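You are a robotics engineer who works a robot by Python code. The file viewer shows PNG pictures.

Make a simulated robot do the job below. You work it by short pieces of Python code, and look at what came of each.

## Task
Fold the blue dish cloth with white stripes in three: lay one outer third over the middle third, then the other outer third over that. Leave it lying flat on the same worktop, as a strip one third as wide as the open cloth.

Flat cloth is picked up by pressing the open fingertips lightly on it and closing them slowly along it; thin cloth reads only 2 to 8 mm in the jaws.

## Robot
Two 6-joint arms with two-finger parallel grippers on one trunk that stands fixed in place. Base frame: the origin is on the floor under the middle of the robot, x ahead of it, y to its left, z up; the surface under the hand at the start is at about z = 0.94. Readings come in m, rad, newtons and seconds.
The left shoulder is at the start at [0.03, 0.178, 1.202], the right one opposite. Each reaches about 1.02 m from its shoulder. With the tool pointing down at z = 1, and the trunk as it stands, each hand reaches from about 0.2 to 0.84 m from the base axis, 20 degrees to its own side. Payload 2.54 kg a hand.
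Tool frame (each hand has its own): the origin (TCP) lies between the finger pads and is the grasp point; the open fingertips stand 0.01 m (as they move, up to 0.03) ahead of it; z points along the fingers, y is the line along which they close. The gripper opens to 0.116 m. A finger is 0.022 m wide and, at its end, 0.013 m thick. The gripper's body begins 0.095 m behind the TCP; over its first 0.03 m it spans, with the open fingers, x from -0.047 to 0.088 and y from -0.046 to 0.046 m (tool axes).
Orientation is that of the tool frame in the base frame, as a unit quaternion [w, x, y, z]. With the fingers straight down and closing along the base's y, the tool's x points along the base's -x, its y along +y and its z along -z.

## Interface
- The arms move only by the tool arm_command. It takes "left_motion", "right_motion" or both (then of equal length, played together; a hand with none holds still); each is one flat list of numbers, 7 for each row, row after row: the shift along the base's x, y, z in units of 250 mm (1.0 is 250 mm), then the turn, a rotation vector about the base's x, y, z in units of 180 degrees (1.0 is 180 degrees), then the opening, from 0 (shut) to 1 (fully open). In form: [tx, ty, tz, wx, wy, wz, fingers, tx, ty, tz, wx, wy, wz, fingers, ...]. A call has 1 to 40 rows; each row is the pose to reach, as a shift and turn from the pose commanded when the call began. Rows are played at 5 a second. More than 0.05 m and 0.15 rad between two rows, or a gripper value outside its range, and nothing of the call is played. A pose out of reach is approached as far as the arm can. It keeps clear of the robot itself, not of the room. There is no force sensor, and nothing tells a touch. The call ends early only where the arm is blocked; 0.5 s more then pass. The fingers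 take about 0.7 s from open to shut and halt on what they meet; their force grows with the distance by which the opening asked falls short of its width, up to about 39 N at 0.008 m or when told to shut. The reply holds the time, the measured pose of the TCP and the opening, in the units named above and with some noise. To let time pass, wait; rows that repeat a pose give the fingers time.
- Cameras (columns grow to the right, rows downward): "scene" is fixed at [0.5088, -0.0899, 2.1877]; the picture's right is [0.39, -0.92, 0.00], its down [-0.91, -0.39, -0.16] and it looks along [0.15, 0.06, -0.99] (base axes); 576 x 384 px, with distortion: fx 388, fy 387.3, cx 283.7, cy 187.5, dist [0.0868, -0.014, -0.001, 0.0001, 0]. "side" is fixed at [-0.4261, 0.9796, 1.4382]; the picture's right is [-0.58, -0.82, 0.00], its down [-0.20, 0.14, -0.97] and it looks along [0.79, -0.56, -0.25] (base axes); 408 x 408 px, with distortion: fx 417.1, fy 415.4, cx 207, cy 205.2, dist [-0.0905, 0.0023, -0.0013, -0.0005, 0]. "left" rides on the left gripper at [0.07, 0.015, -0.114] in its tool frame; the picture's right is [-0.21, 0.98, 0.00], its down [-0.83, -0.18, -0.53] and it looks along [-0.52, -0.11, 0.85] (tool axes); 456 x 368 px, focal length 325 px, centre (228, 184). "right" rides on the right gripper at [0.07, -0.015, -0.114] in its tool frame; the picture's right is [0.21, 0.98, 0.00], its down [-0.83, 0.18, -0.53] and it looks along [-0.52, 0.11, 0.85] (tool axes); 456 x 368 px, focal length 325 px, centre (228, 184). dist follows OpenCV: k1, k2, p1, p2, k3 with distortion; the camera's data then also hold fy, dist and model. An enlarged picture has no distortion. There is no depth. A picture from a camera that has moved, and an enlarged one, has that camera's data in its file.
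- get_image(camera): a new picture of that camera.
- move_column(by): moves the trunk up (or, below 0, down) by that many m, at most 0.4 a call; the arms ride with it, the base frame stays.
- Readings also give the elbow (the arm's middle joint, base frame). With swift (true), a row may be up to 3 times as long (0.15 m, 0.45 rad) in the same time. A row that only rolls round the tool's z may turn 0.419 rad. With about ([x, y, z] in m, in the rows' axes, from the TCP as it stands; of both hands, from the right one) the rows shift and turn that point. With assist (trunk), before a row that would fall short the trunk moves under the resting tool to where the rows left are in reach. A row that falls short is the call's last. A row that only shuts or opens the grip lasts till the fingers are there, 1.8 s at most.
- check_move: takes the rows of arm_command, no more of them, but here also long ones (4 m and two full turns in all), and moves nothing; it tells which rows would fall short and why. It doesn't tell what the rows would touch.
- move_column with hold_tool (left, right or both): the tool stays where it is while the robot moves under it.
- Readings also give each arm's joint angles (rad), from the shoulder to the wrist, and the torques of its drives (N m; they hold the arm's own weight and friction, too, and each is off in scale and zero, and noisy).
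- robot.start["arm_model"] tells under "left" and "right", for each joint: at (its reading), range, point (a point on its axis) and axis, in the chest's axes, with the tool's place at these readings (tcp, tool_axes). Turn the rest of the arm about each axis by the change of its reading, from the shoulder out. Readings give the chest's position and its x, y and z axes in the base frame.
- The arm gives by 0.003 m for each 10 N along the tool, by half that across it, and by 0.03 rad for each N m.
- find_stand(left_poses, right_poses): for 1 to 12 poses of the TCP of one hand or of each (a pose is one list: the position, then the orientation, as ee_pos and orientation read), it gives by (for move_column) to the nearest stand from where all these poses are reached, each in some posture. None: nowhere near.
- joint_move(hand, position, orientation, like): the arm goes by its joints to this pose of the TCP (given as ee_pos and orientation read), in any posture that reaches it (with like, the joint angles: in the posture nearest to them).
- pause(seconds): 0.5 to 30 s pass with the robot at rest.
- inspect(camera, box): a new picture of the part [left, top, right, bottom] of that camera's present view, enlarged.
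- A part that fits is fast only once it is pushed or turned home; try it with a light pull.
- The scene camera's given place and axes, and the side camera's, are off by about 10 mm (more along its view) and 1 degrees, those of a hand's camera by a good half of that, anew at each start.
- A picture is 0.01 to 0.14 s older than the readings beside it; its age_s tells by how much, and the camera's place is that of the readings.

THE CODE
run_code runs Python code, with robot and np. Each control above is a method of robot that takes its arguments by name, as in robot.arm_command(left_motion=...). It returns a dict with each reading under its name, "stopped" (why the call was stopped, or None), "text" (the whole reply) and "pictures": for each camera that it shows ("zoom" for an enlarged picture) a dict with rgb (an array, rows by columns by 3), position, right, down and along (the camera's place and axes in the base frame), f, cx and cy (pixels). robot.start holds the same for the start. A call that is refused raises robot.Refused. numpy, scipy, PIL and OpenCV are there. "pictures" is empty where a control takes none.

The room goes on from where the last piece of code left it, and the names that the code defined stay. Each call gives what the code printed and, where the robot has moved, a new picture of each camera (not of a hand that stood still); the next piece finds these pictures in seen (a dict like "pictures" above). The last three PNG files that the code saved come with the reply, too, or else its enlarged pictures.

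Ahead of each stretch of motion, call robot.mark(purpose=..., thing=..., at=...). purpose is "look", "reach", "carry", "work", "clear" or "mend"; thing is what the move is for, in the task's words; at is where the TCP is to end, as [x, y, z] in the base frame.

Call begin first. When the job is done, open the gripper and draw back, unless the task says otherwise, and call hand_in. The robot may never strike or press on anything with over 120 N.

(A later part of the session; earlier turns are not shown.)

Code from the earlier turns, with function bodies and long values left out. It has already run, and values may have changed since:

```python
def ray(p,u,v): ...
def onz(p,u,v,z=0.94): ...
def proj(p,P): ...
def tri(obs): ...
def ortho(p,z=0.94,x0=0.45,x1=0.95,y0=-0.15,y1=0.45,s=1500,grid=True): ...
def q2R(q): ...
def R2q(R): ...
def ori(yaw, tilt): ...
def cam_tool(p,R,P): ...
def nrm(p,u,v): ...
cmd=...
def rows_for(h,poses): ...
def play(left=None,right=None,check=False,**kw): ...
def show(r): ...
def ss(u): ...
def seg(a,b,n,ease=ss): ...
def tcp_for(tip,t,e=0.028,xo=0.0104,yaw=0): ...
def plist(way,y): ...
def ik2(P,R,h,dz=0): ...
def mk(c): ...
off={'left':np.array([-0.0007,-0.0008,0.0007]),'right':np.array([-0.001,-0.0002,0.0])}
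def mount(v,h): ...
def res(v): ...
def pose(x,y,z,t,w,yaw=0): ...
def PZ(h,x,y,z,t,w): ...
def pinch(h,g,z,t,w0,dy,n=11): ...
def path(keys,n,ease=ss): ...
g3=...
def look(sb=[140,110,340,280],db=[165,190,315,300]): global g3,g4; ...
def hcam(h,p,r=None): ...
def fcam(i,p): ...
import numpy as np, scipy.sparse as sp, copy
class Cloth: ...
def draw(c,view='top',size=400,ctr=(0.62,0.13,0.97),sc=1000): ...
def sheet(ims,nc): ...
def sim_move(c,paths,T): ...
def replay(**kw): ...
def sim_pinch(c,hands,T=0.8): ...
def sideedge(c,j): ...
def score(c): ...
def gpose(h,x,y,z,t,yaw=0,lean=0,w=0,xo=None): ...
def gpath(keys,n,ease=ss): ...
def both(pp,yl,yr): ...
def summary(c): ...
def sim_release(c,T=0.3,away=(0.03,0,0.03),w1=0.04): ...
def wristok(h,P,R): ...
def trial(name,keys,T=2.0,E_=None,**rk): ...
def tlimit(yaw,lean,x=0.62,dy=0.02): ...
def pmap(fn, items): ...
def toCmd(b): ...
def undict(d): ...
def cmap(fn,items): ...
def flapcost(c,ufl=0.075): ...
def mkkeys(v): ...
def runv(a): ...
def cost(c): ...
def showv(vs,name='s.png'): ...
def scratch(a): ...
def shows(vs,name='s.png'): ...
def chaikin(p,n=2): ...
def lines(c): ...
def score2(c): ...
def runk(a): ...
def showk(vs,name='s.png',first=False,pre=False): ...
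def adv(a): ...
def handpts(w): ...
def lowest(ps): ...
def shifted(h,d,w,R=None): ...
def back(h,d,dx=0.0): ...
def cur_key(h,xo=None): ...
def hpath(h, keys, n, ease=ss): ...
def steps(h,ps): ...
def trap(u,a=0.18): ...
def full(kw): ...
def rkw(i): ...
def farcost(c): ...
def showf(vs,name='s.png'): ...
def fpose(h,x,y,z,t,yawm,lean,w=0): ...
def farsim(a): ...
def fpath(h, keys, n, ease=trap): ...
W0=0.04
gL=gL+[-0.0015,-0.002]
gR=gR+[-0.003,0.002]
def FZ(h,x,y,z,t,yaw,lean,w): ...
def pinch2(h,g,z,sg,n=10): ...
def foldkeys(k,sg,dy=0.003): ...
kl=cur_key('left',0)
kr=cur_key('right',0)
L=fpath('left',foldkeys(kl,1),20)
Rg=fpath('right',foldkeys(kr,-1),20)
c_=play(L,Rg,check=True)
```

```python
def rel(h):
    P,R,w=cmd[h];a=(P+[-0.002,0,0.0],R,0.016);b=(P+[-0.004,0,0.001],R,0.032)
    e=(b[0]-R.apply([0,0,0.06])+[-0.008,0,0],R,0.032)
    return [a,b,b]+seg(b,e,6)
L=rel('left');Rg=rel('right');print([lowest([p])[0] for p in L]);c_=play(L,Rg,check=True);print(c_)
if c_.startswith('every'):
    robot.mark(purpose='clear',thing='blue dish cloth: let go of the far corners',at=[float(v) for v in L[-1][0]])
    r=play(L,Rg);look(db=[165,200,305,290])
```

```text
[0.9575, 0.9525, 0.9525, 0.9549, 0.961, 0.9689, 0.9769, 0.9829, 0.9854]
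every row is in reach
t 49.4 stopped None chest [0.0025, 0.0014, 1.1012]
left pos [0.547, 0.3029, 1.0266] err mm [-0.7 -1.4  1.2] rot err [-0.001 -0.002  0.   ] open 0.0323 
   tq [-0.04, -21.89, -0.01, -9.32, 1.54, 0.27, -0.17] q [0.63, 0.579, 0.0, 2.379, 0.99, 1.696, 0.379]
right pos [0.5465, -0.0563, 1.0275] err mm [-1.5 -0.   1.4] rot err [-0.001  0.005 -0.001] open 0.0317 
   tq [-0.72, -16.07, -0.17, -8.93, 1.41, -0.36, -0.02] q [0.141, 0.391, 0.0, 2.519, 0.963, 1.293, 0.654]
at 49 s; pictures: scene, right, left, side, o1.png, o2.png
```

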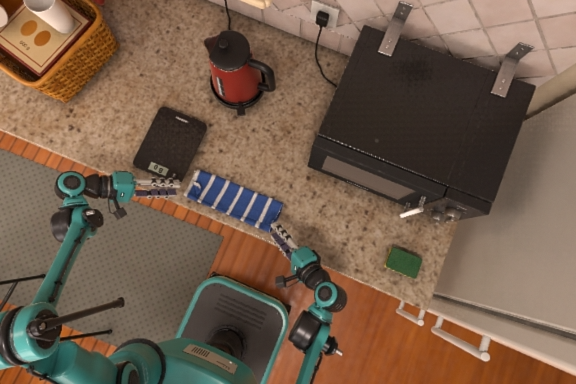

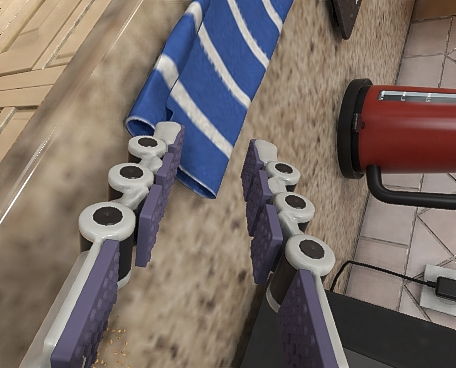

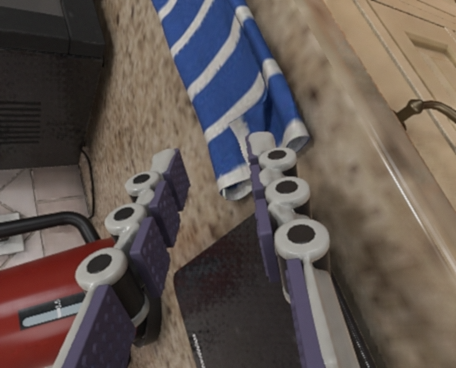

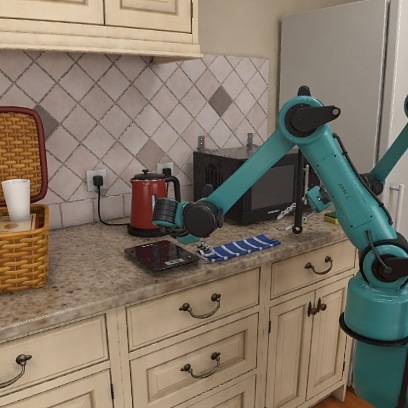

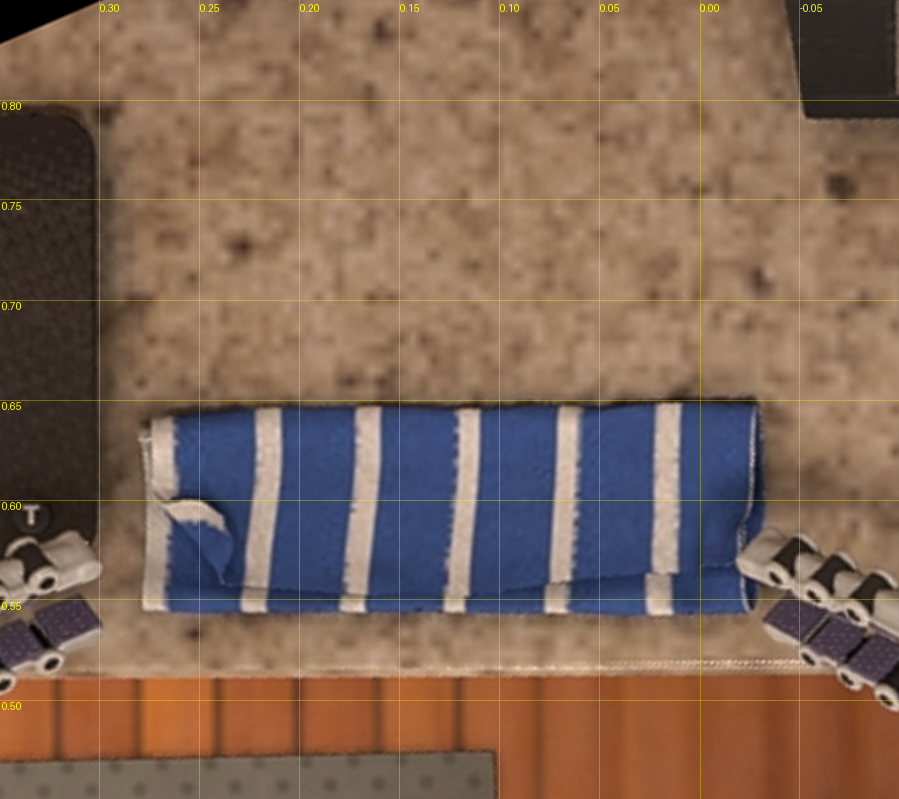

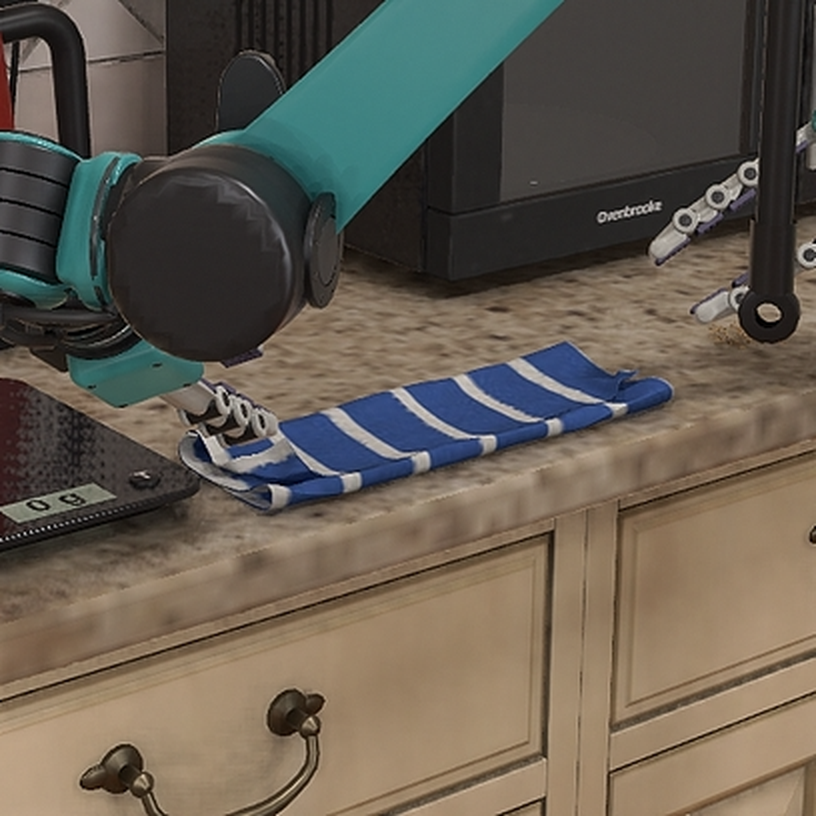

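```python
k1=robot.inspect(camera='left',box=[180,60,320,210])['pictures']['zoom']
k2=robot.inspect(camera='side',box=[185,232,235,277])['pictures']['zoom']
k3=robot.inspect(camera='right',box=[110,60,260,210])['pictures']['zoom']
```

```text
at 49 s; pictures: 207_zoom.png, 208_zoom.png, 209_zoom.png
```

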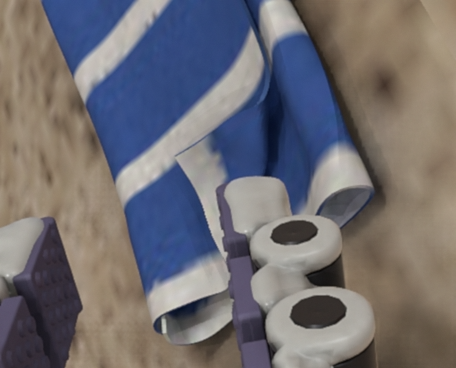

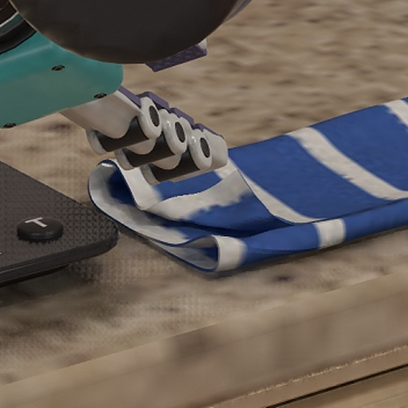

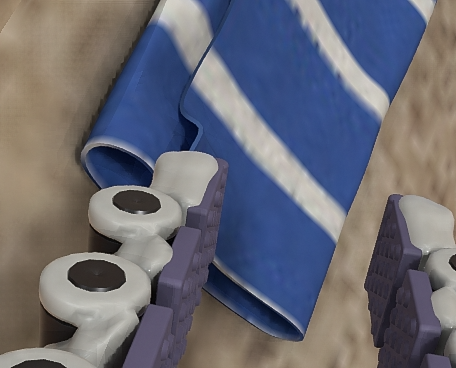

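```python
k4=robot.inspect(camera='scene',box=[175,160,235,210])['pictures']['zoom']
k5=robot.inspect(camera='scene',box=[240,190,300,240])['pictures']['zoom']
k6=robot.inspect(camera='side',box=[240,220,290,260])['pictures']['zoom']
```

```text
at 49 s; pictures: 210_zoom.png, 211_zoom.png, 212_zoom.png
```

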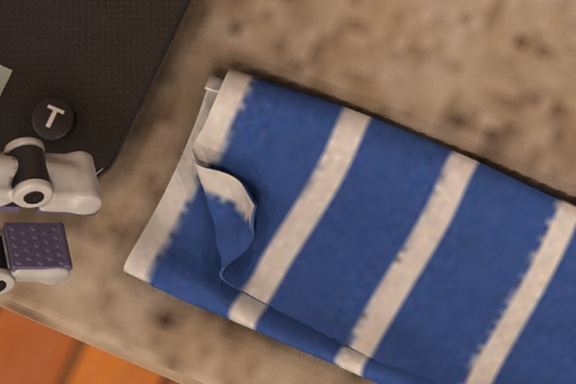

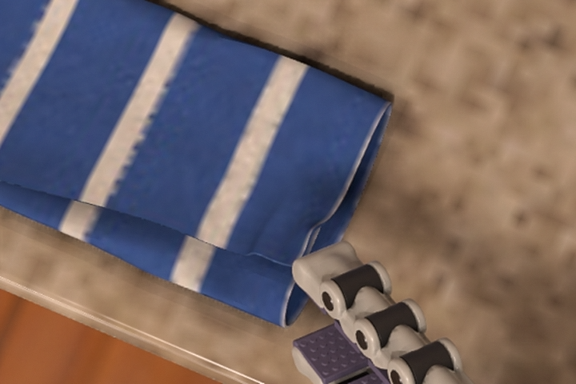

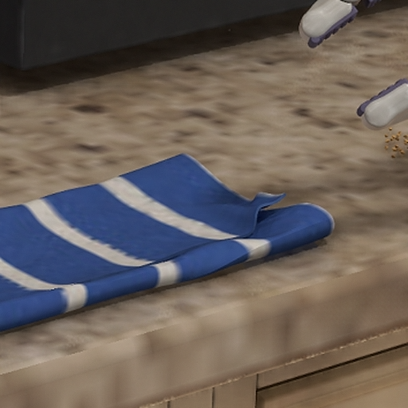

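```python
def ony(p,u,v,y):
    o,d=ray(p,u,v);return (o+d*(y-o[1])/d[1]).round(4)
s2=fcam(1,k2);l1=hcam('left',k1);r3=hcam('right',k3);c4=fcam(0,k4);c5=fcam(0,k5);s6=fcam(1,k6)
print('left end, far loop',[ony(s2,*p,0.272) for p in [(106,160),(88,183),(97,207),(125,178),(140,207)]])
print('left end, near loop',[ony(s2,*p,0.277) for p in [(205,236),(219,245),(212,271),(170,245)]])
print('ear tip',tri([(l1,175,157),(s2,238,168),(c4,255,205)]))
print('ear crease front',tri([(l1,268,88),(c4,221,275)]),'side',tri([(s2,145,211),(c4,196,163)]))
print('right far loop',[ony(r3,*p,-0.025) for p in [(303,338),(290,315),(260,295),(215,260),(260,328)]])
print('right near loop',[ony(r3,*p,-0.024) for p in [(82,160),(100,142),(130,150),(98,187)]])
print('right tip',tri([(s6,287,195),(c5,303,258)]))
```

```text
left end, far loop [array([0.6257, 0.272 , 0.9652]), array([0.6388, 0.272 , 0.9514]), array([0.6325, 0.272 , 0.9432]), array([0.6124, 0.272 , 0.9617]), array([0.602 , 0.272 , 0.9527])]
left end, near loop [array([0.5513, 0.277 , 0.9581]), array([0.5423, 0.277 , 0.9574]), array([0.5468, 0.277 , 0.9453]), array([0.5745, 0.277 , 0.9469])]
ear tip (array([0.59279993, 0.23283335, 0.96274552]), [0.0015795840488133492, 0.0015372828322252525, 0.0001352262489541671])
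ear crease front (array([0.56106868, 0.23604771, 0.951268  ]), [0.0004759834954923971, 0.00047598349549255055]) side (array([0.60148663, 0.26785775, 0.94975677]), [0.0018414021849254667, 0.0018414021849253194])
right far loop [array([ 0.653 , -0.025 ,  0.9474]), array([ 0.634, -0.025,  0.954]), array([ 0.6215, -0.025 ,  0.9502]), array([ 0.6005, -0.025 ,  0.9475]), array([ 0.6505, -0.025 ,  0.9298])]
right near loop [array([ 0.5535, -0.024 ,  0.9372]), array([ 0.5461, -0.024 ,  0.9521]), array([ 0.5492, -0.024 ,  0.9599]), array([ 0.5658, -0.024 ,  0.9304])]
right tip (array([ 0.5722182 , -0.02082475,  0.95626229]), [0.0015933473955119487, 0.0015933473955120681])
at 49 s; pictures: none, as the robot has not moved
```

```python
kl=cur_key('left',0);kr=cur_key('right',0);print(kl,kr)
L1=fpath('left',[(*kl,35,70,48,0),(0.595,0.238,1.0,10,100,12,0),(0.609,0.215,0.98,-3,115,-8,0),(0.610,0.213,0.954,-3,115,-8,0)],19)
R1=fpath('right',[(*kr,35,70,48,0),(0.574,-0.008,0.995,8,42,10,0),(0.579,0.003,0.972,0,35,0,0)],19)
L2=fpath('left',[(0.610,0.213,0.954,-3,115,-8,0),(0.602,0.223,0.954,-3,115,-8,0),(0.591,0.236,0.961,-2,115,-6,0),(0.580,0.249,0.958,0,115,-2,0),(0.575,0.256,0.953,0,115,0,0),(0.575,0.256,0.9462,0,115,0,0)],10)
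R2=fpath('right',[(0.579,0.003,0.972,0,35,0,0),(0.579,0.002,0.959,0,35,0,0),(0.576,-0.011,0.953,0,35,0,0),(0.576,-0.011,0.9462,0,35,0,0)],10)
L3=[L2[-1]]*2+seg(L2[-1],FZ('left',0.578,0.258,0.985,0,115,0,0),4);R3=[R2[-1]]*2+seg(R2[-1],FZ('right',0.574,-0.02,0.985,0,35,0,0),4)
L=L1+L2+L3;Rg=R1+R2+R3
def gap(L,Rg):
    best=9
    ex=np.array([(0,0,z) for z in (-0.16,-0.2,-0.245)])
    for a,b in zip(L,Rg):
        pa=a[0]+a[1].apply(handpts(0));pb=b[0]+b[1].apply(handpts(0));best=min(best,np.min(np.linalg.norm(pa[:,None]-pb[None],axis=2)))
    return round(best,3)
print(steps('left',L),steps('right',Rg),gap(L,Rg),[lowest([p])[0] for p in L]);c_=play(L,Rg,check=True);print(c_)
if c_.startswith('every') and gap(L,Rg)>0.04:
    robot.mark(purpose='mend',thing='blue dish cloth: smooth the two corners of the top third',at=[float(v) for v in L[-1][0]])
    r=play(L,Rg);look(db=[165,200,305,290])
```

```text
[0.55697215 0.2841631  1.01188718] [ 0.55697215 -0.0371631   1.01188718]
(np.float64(0.013), 0.144) (np.float64(0.014), 0.081) 0.063 [0.9974, 0.9975, 0.9977, 0.9978, 0.9977, 0.9974, 0.997, 0.9965, 0.9959, 0.9951, 0.9942, 0.9924, 0.9884, 0.9824, 0.976, 0.9671, 0.9587, 0.9533, 0.9515, 0.9515, 0.9515, 0.9525, 0.9569, 0.9589, 0.9582, 0.9567, 0.9536, 0.9481, 0.9455, 0.9455, 0.9455, 0.9516, 0.9649, 0.9782, 0.9843]
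every row is in reach
t 56.9 stopped None chest [0.0031, 0.0014, 1.1012]
left pos [0.5775, 0.2578, 1.0125] err mm [-1.2 -1.   2.2] rot err [-0.001 -0.002 -0.004] open 0.0002 
   tq [0.23, -22.97, 0.08, -11.49, -0.1, -0.05, -0.19] q [0.145, 0.478, 0.0, 2.07, 0.002, 1.566, 1.859]
right pos [0.5735, -0.0194, 1.013] err mm [-1.5  0.4  2. ] rot err [ 0.004 -0.001 -0.003] open 0.0 
   tq [-1.25, -21.1, -0.26, -11.7, -0.13, -0.14, 0.0] q [-0.283, 0.508, 0.0, 2.051, 0.002, 1.564, 0.897]
at 57 s; pictures: scene, right, left, side, o1.png, o2.png
```

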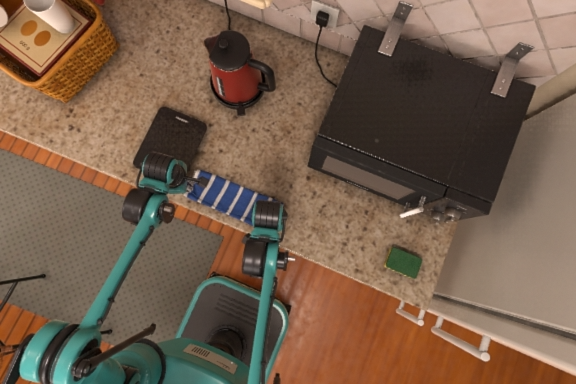

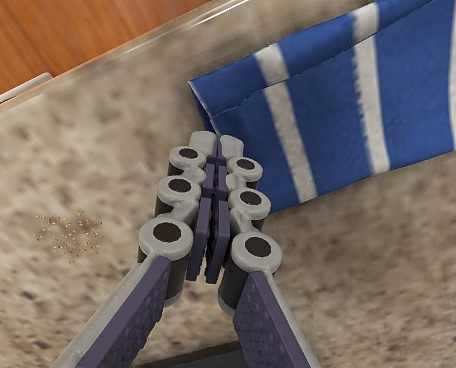

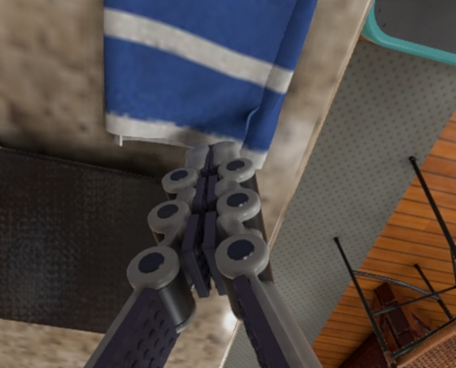

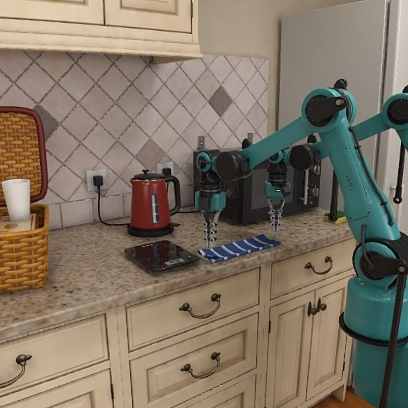

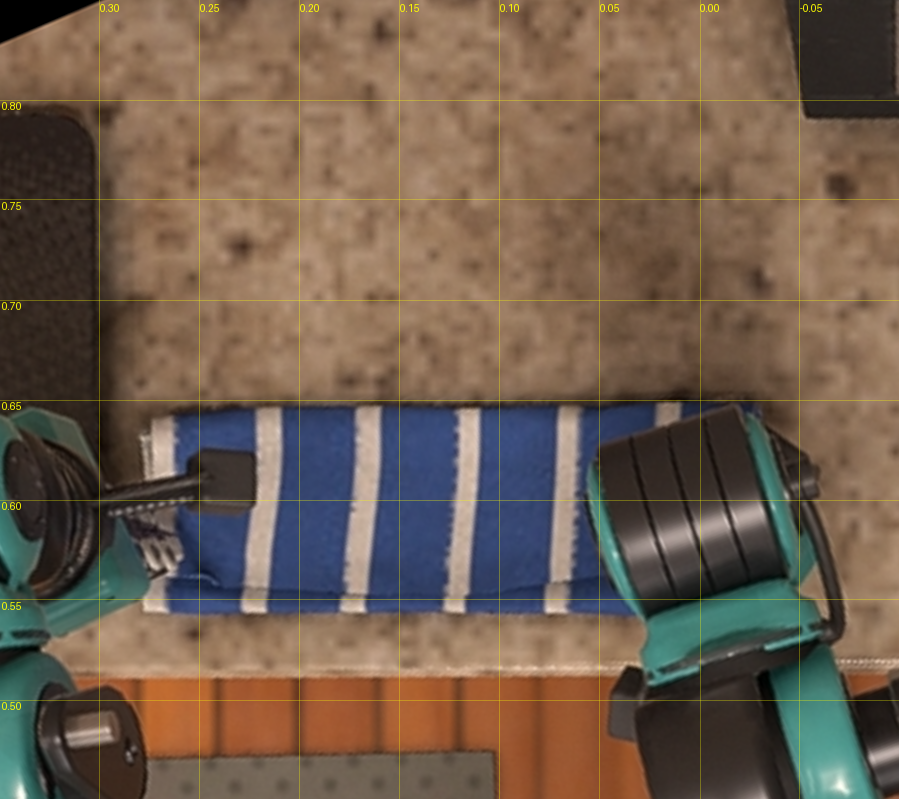

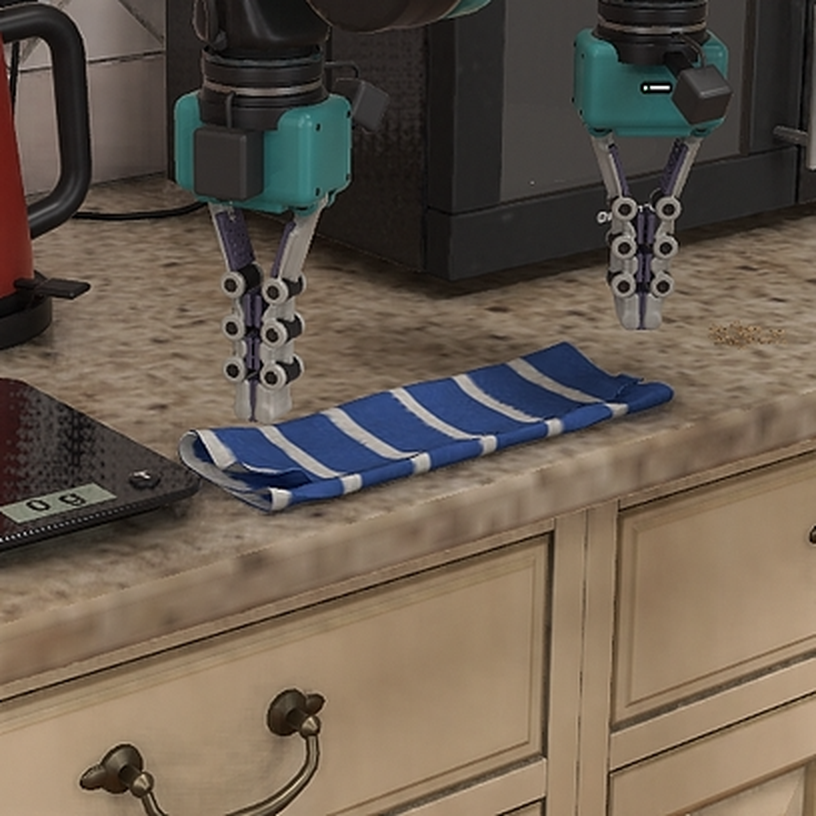

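```python
L1=fpath('left',[(0.578,0.258,0.985,0,115,0,0),(0.615,0.257,0.984,0,112,0,0),(0.629,0.256,0.970,0,110,0,0),(0.631,0.256,0.9465,0,110,0,0)],9,ss)
L=L1+[L1[-1]]*2+seg(L1[-1],FZ('left',0.628,0.258,0.99,0,110,0,0),4)
endR=FZ('right',0.53,-0.13,1.09,0,15,0,0.116)
Rg=seg(cmd['right'],endR,len(L));Rg=[(P+[0,0,0.02*np.sin(np.pi*ss((i+1)/len(L)))],R,min(0.116,max(0,(i-1))*0.02)) for i,(P,R,w) in enumerate(Rg)]
print(steps('left',L),steps('right',Rg),gap(L,Rg));c_=play(L,Rg,check=True);print(c_)
if c_.startswith('every'):
    robot.mark(purpose='work',thing='blue dish cloth: press the fold flat',at=[float(v) for v in L1[-1][0]])
    r=play(L,Rg);look(db=[165,200,305,290])
```

```text
(np.float64(0.015), 0.027) (np.float64(0.017), 0.035) 0.122
every row is in reach
t 60.4 stopped None chest [0.0029, 0.001, 1.1012]
left pos [0.6262, 0.2585, 1.0172] err mm [-2.5 -0.3  1.9] rot err [-0.002  0.004  0.001] open 0.0002 
   tq [0.38, -25.73, -0.41, -12.07, -0.05, -0.06, -0.24] q [0.133, 0.602, 0.0, 1.977, 0.0, 1.571, 1.787]
right pos [0.5292, -0.1304, 1.1181] err mm [-1.8 -0.6  2.1] rot err [-0.    -0.002 -0.003] open 0.1159 
   tq [-0.96, -16.51, -0.39, -12.63, -0.03, -0.07, -0.04] q [-0.096, 0.232, 0.0, 1.822, 0.0, 1.564, 0.358]
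at 60 s; pictures: scene, right, left, side, o1.png, o2.png
```

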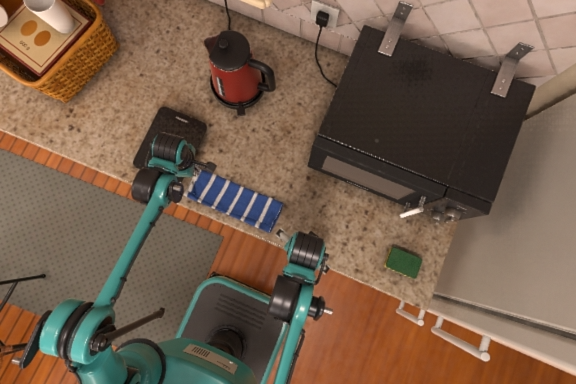

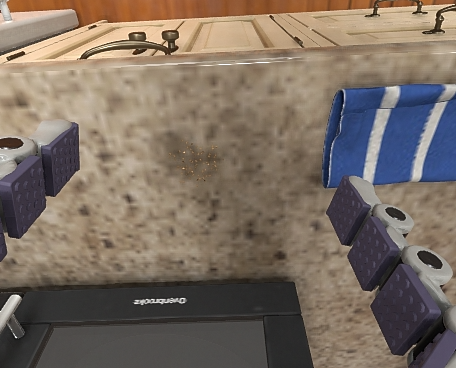

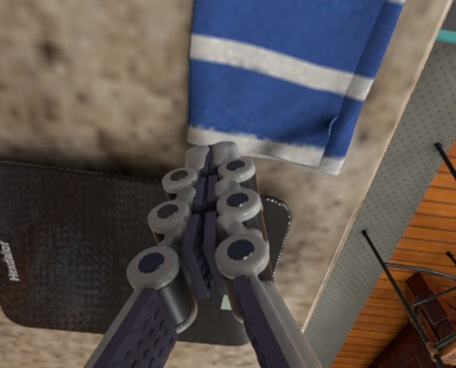

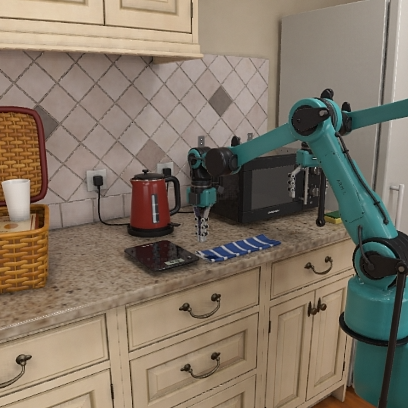

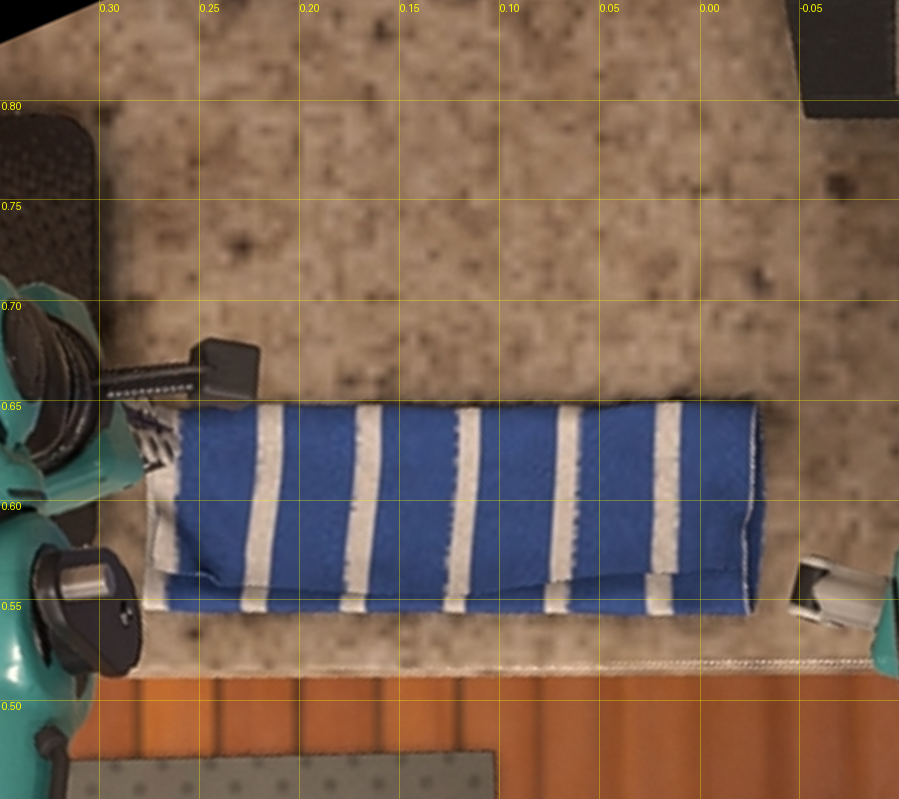

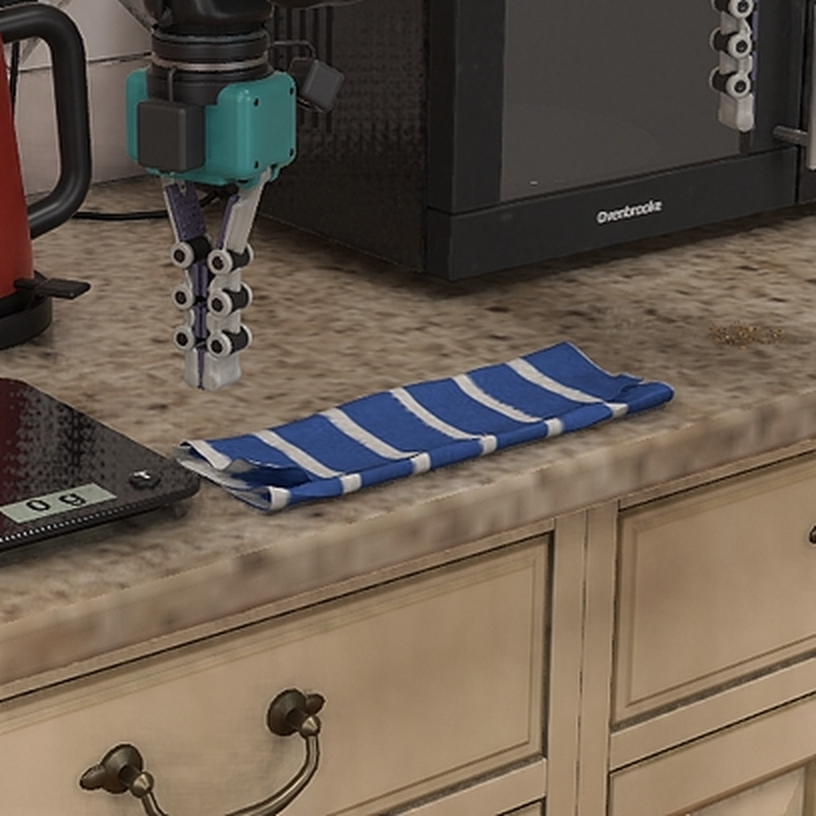

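```python
k2=robot.inspect(camera='side',box=[185,232,235,277])['pictures']['zoom']
k6=robot.inspect(camera='side',box=[235,220,290,265])['pictures']['zoom']
k3=robot.inspect(camera='right',box=[310,70,456,200])['pictures']['zoom']
```

```text
at 60 s; pictures: 223_zoom.png, 224_zoom.png, 225_zoom.png
```

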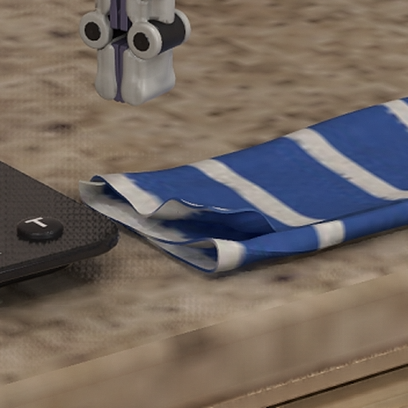

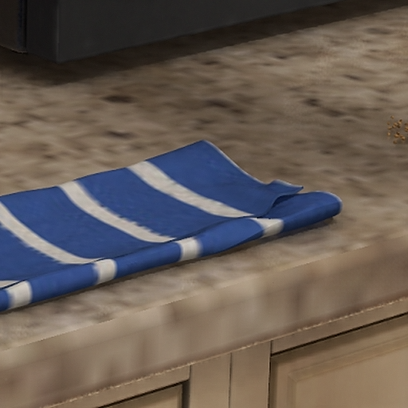

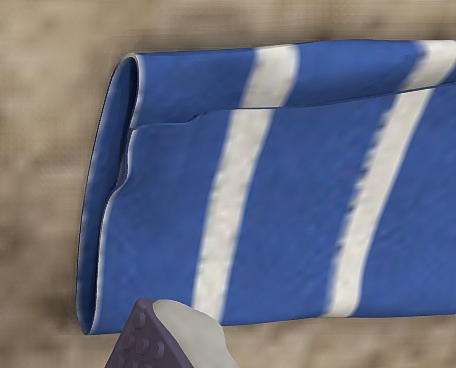

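```python
s2=fcam(1,k2);kL=robot.inspect(camera='left',box=[260,80,380,190])['pictures']['zoom'];l1=hcam('left',kL);c3=fcam(0,g3)
for p in [(198,208),(172,200),(148,214),(100,176),(208,239)]: print(p,ony(s2,*p,0.27))
print('corner',tri([(s2,198,208),(hcam('left',seen['left']),319,167)]))
print('edge kink',tri([(s2,256,210),(hcam('left',seen['left']),336,117)]))
```

```text
(198, 208) [0.5656 0.27   0.9633]
(172, 200) [0.583  0.27   0.9612]
(148, 214) [0.5994 0.27   0.9502]
(100, 176) [0.6331 0.27   0.9557]
(208, 239) [0.5591 0.27   0.9527]
corner (array([0.56707521, 0.2679506 , 0.9622539 ]), [0.00084593586440094, 0.0008459358644009731])
edge kink (array([0.56526638, 0.23973996, 0.9556616 ]), [0.002233303789855784, 0.0022333037898556855])
at 60 s; pictures: 226_zoom.png
```

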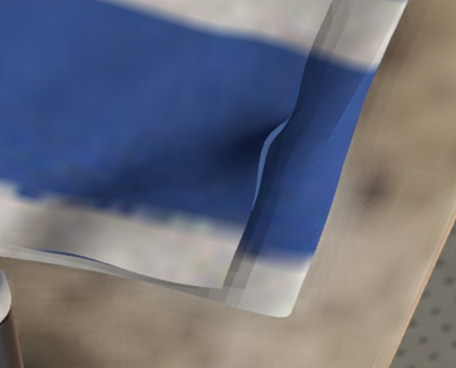

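```python
endL=FZ('left',0.53,0.35,1.09,0,110,0,0.116)
L=seg(cmd['left'],endL,8);L=[(P,R,min(0.116,(i+1)*0.025)) for i,(P,R,w) in enumerate(L)]
c_=play(L,None,check=True);print(c_,steps('left',L))
if c_.startswith('every'):
    robot.mark(purpose='clear',thing='blue dish cloth',at=[float(v) for v in endL[0]])
    r=play(L,None);look(db=[165,200,305,290])
    im=np.array(ortho(fcam(0,g3),z=0.95,x0=0.5,x1=0.7,y0=-0.05,y1=0.3,s=2000,grid=False)).astype(int)
    blue=(im[...,2]>im[...,0]+20)
    for y in (0.24,0.19,0.14,0.09,0.04,-0.005):
        i=np.nonzero(blue[:,int((0.3-y)*2000)])[0];print(y,'x from %.3f to %.3f width %.3f'%(0.7-i.max()/2000,0.7-i.min()/2000,(i.max()-i.min())/2000))
```

```text
every row is in reach (np.float64(0.031), 0.0)
t 62.3 stopped None chest [0.0024, 0.0013, 1.1012]
left pos [0.53, 0.3505, 1.1172] err mm [-0.7 -0.3  1.9] rot err [-0.004  0.001 -0.001] open 0.1161 
   tq [0.5, -20.43, -0.29, -12.85, -0.13, 0.07, -0.19] q [0.332, 0.312, 0.0, 1.798, 0.003, 1.573, 1.587]
right pos [0.5293, -0.13, 1.1181] err mm [-1.7 -0.2  2.1] rot err [ 0.     0.    -0.001] open 0.1159 
   tq [-1.4, -16.45, -0.43, -12.44, -0.08, -0.18, 0.01] q [-0.096, 0.234, 0.0, 1.824, 0.0, 1.566, 0.358]
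0.24 x from 0.546 to 0.645 width 0.099
0.19 x from 0.547 to 0.647 width 0.100
0.14 x from 0.546 to 0.646 width 0.100
0.09 x from 0.545 to 0.646 width 0.101
0.04 x from 0.544 to 0.647 width 0.102
-0.005 x from 0.545 to 0.647 width 0.102
at 62 s; pictures: scene, left, side, o1.png, o2.png
```

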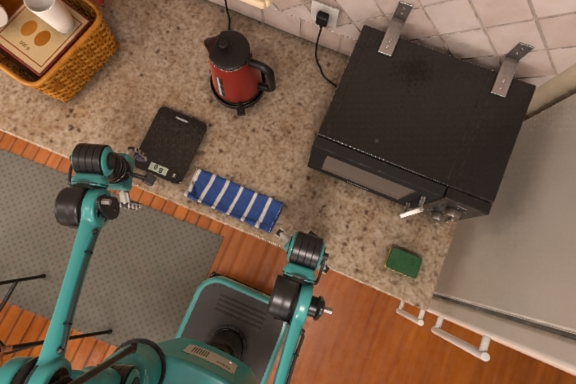

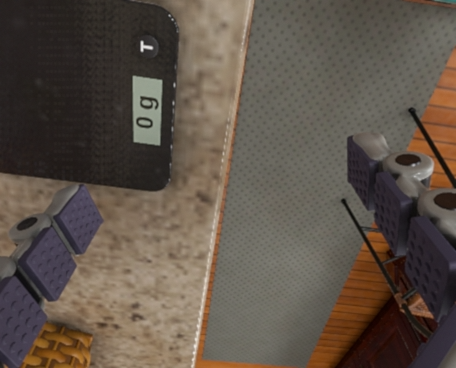

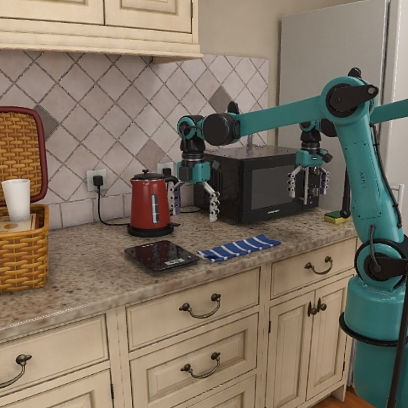

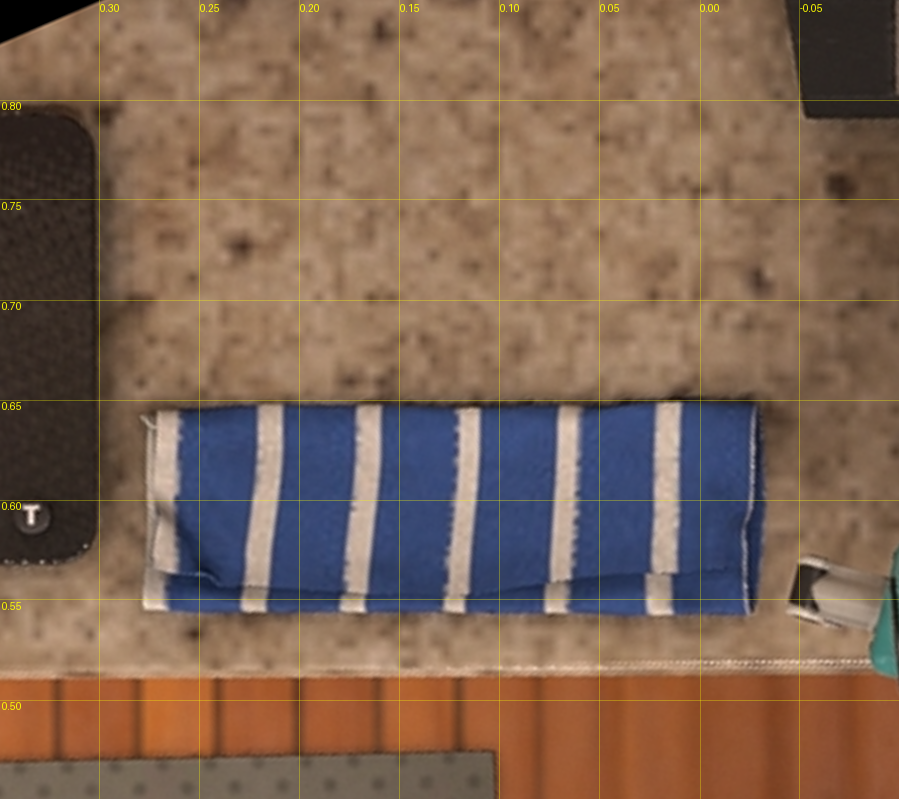

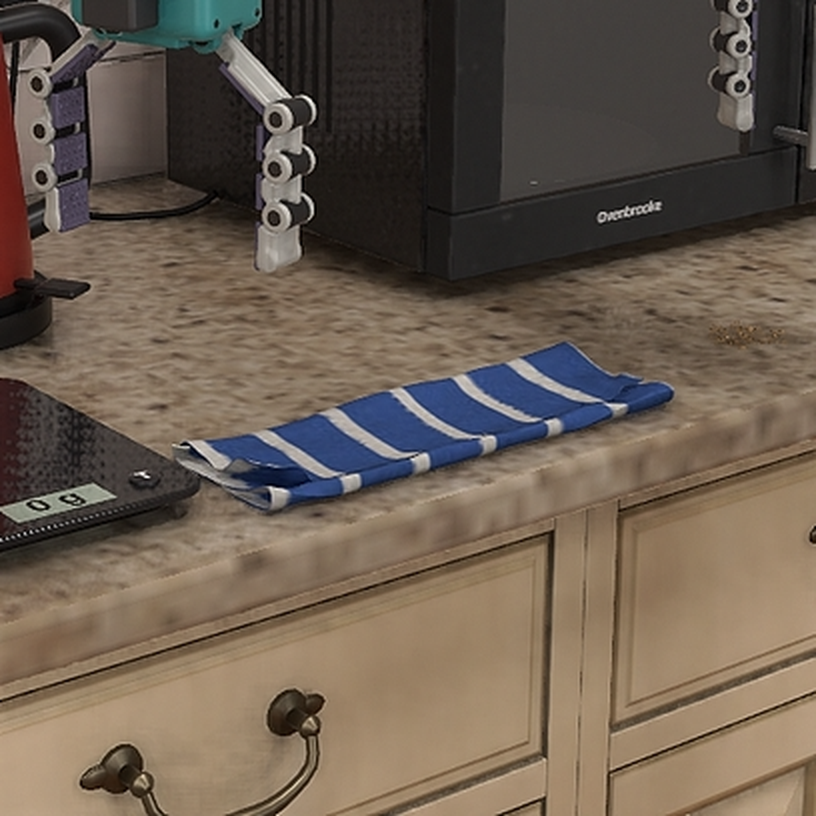

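Request:
hand_in()

```text
Handed in.
```

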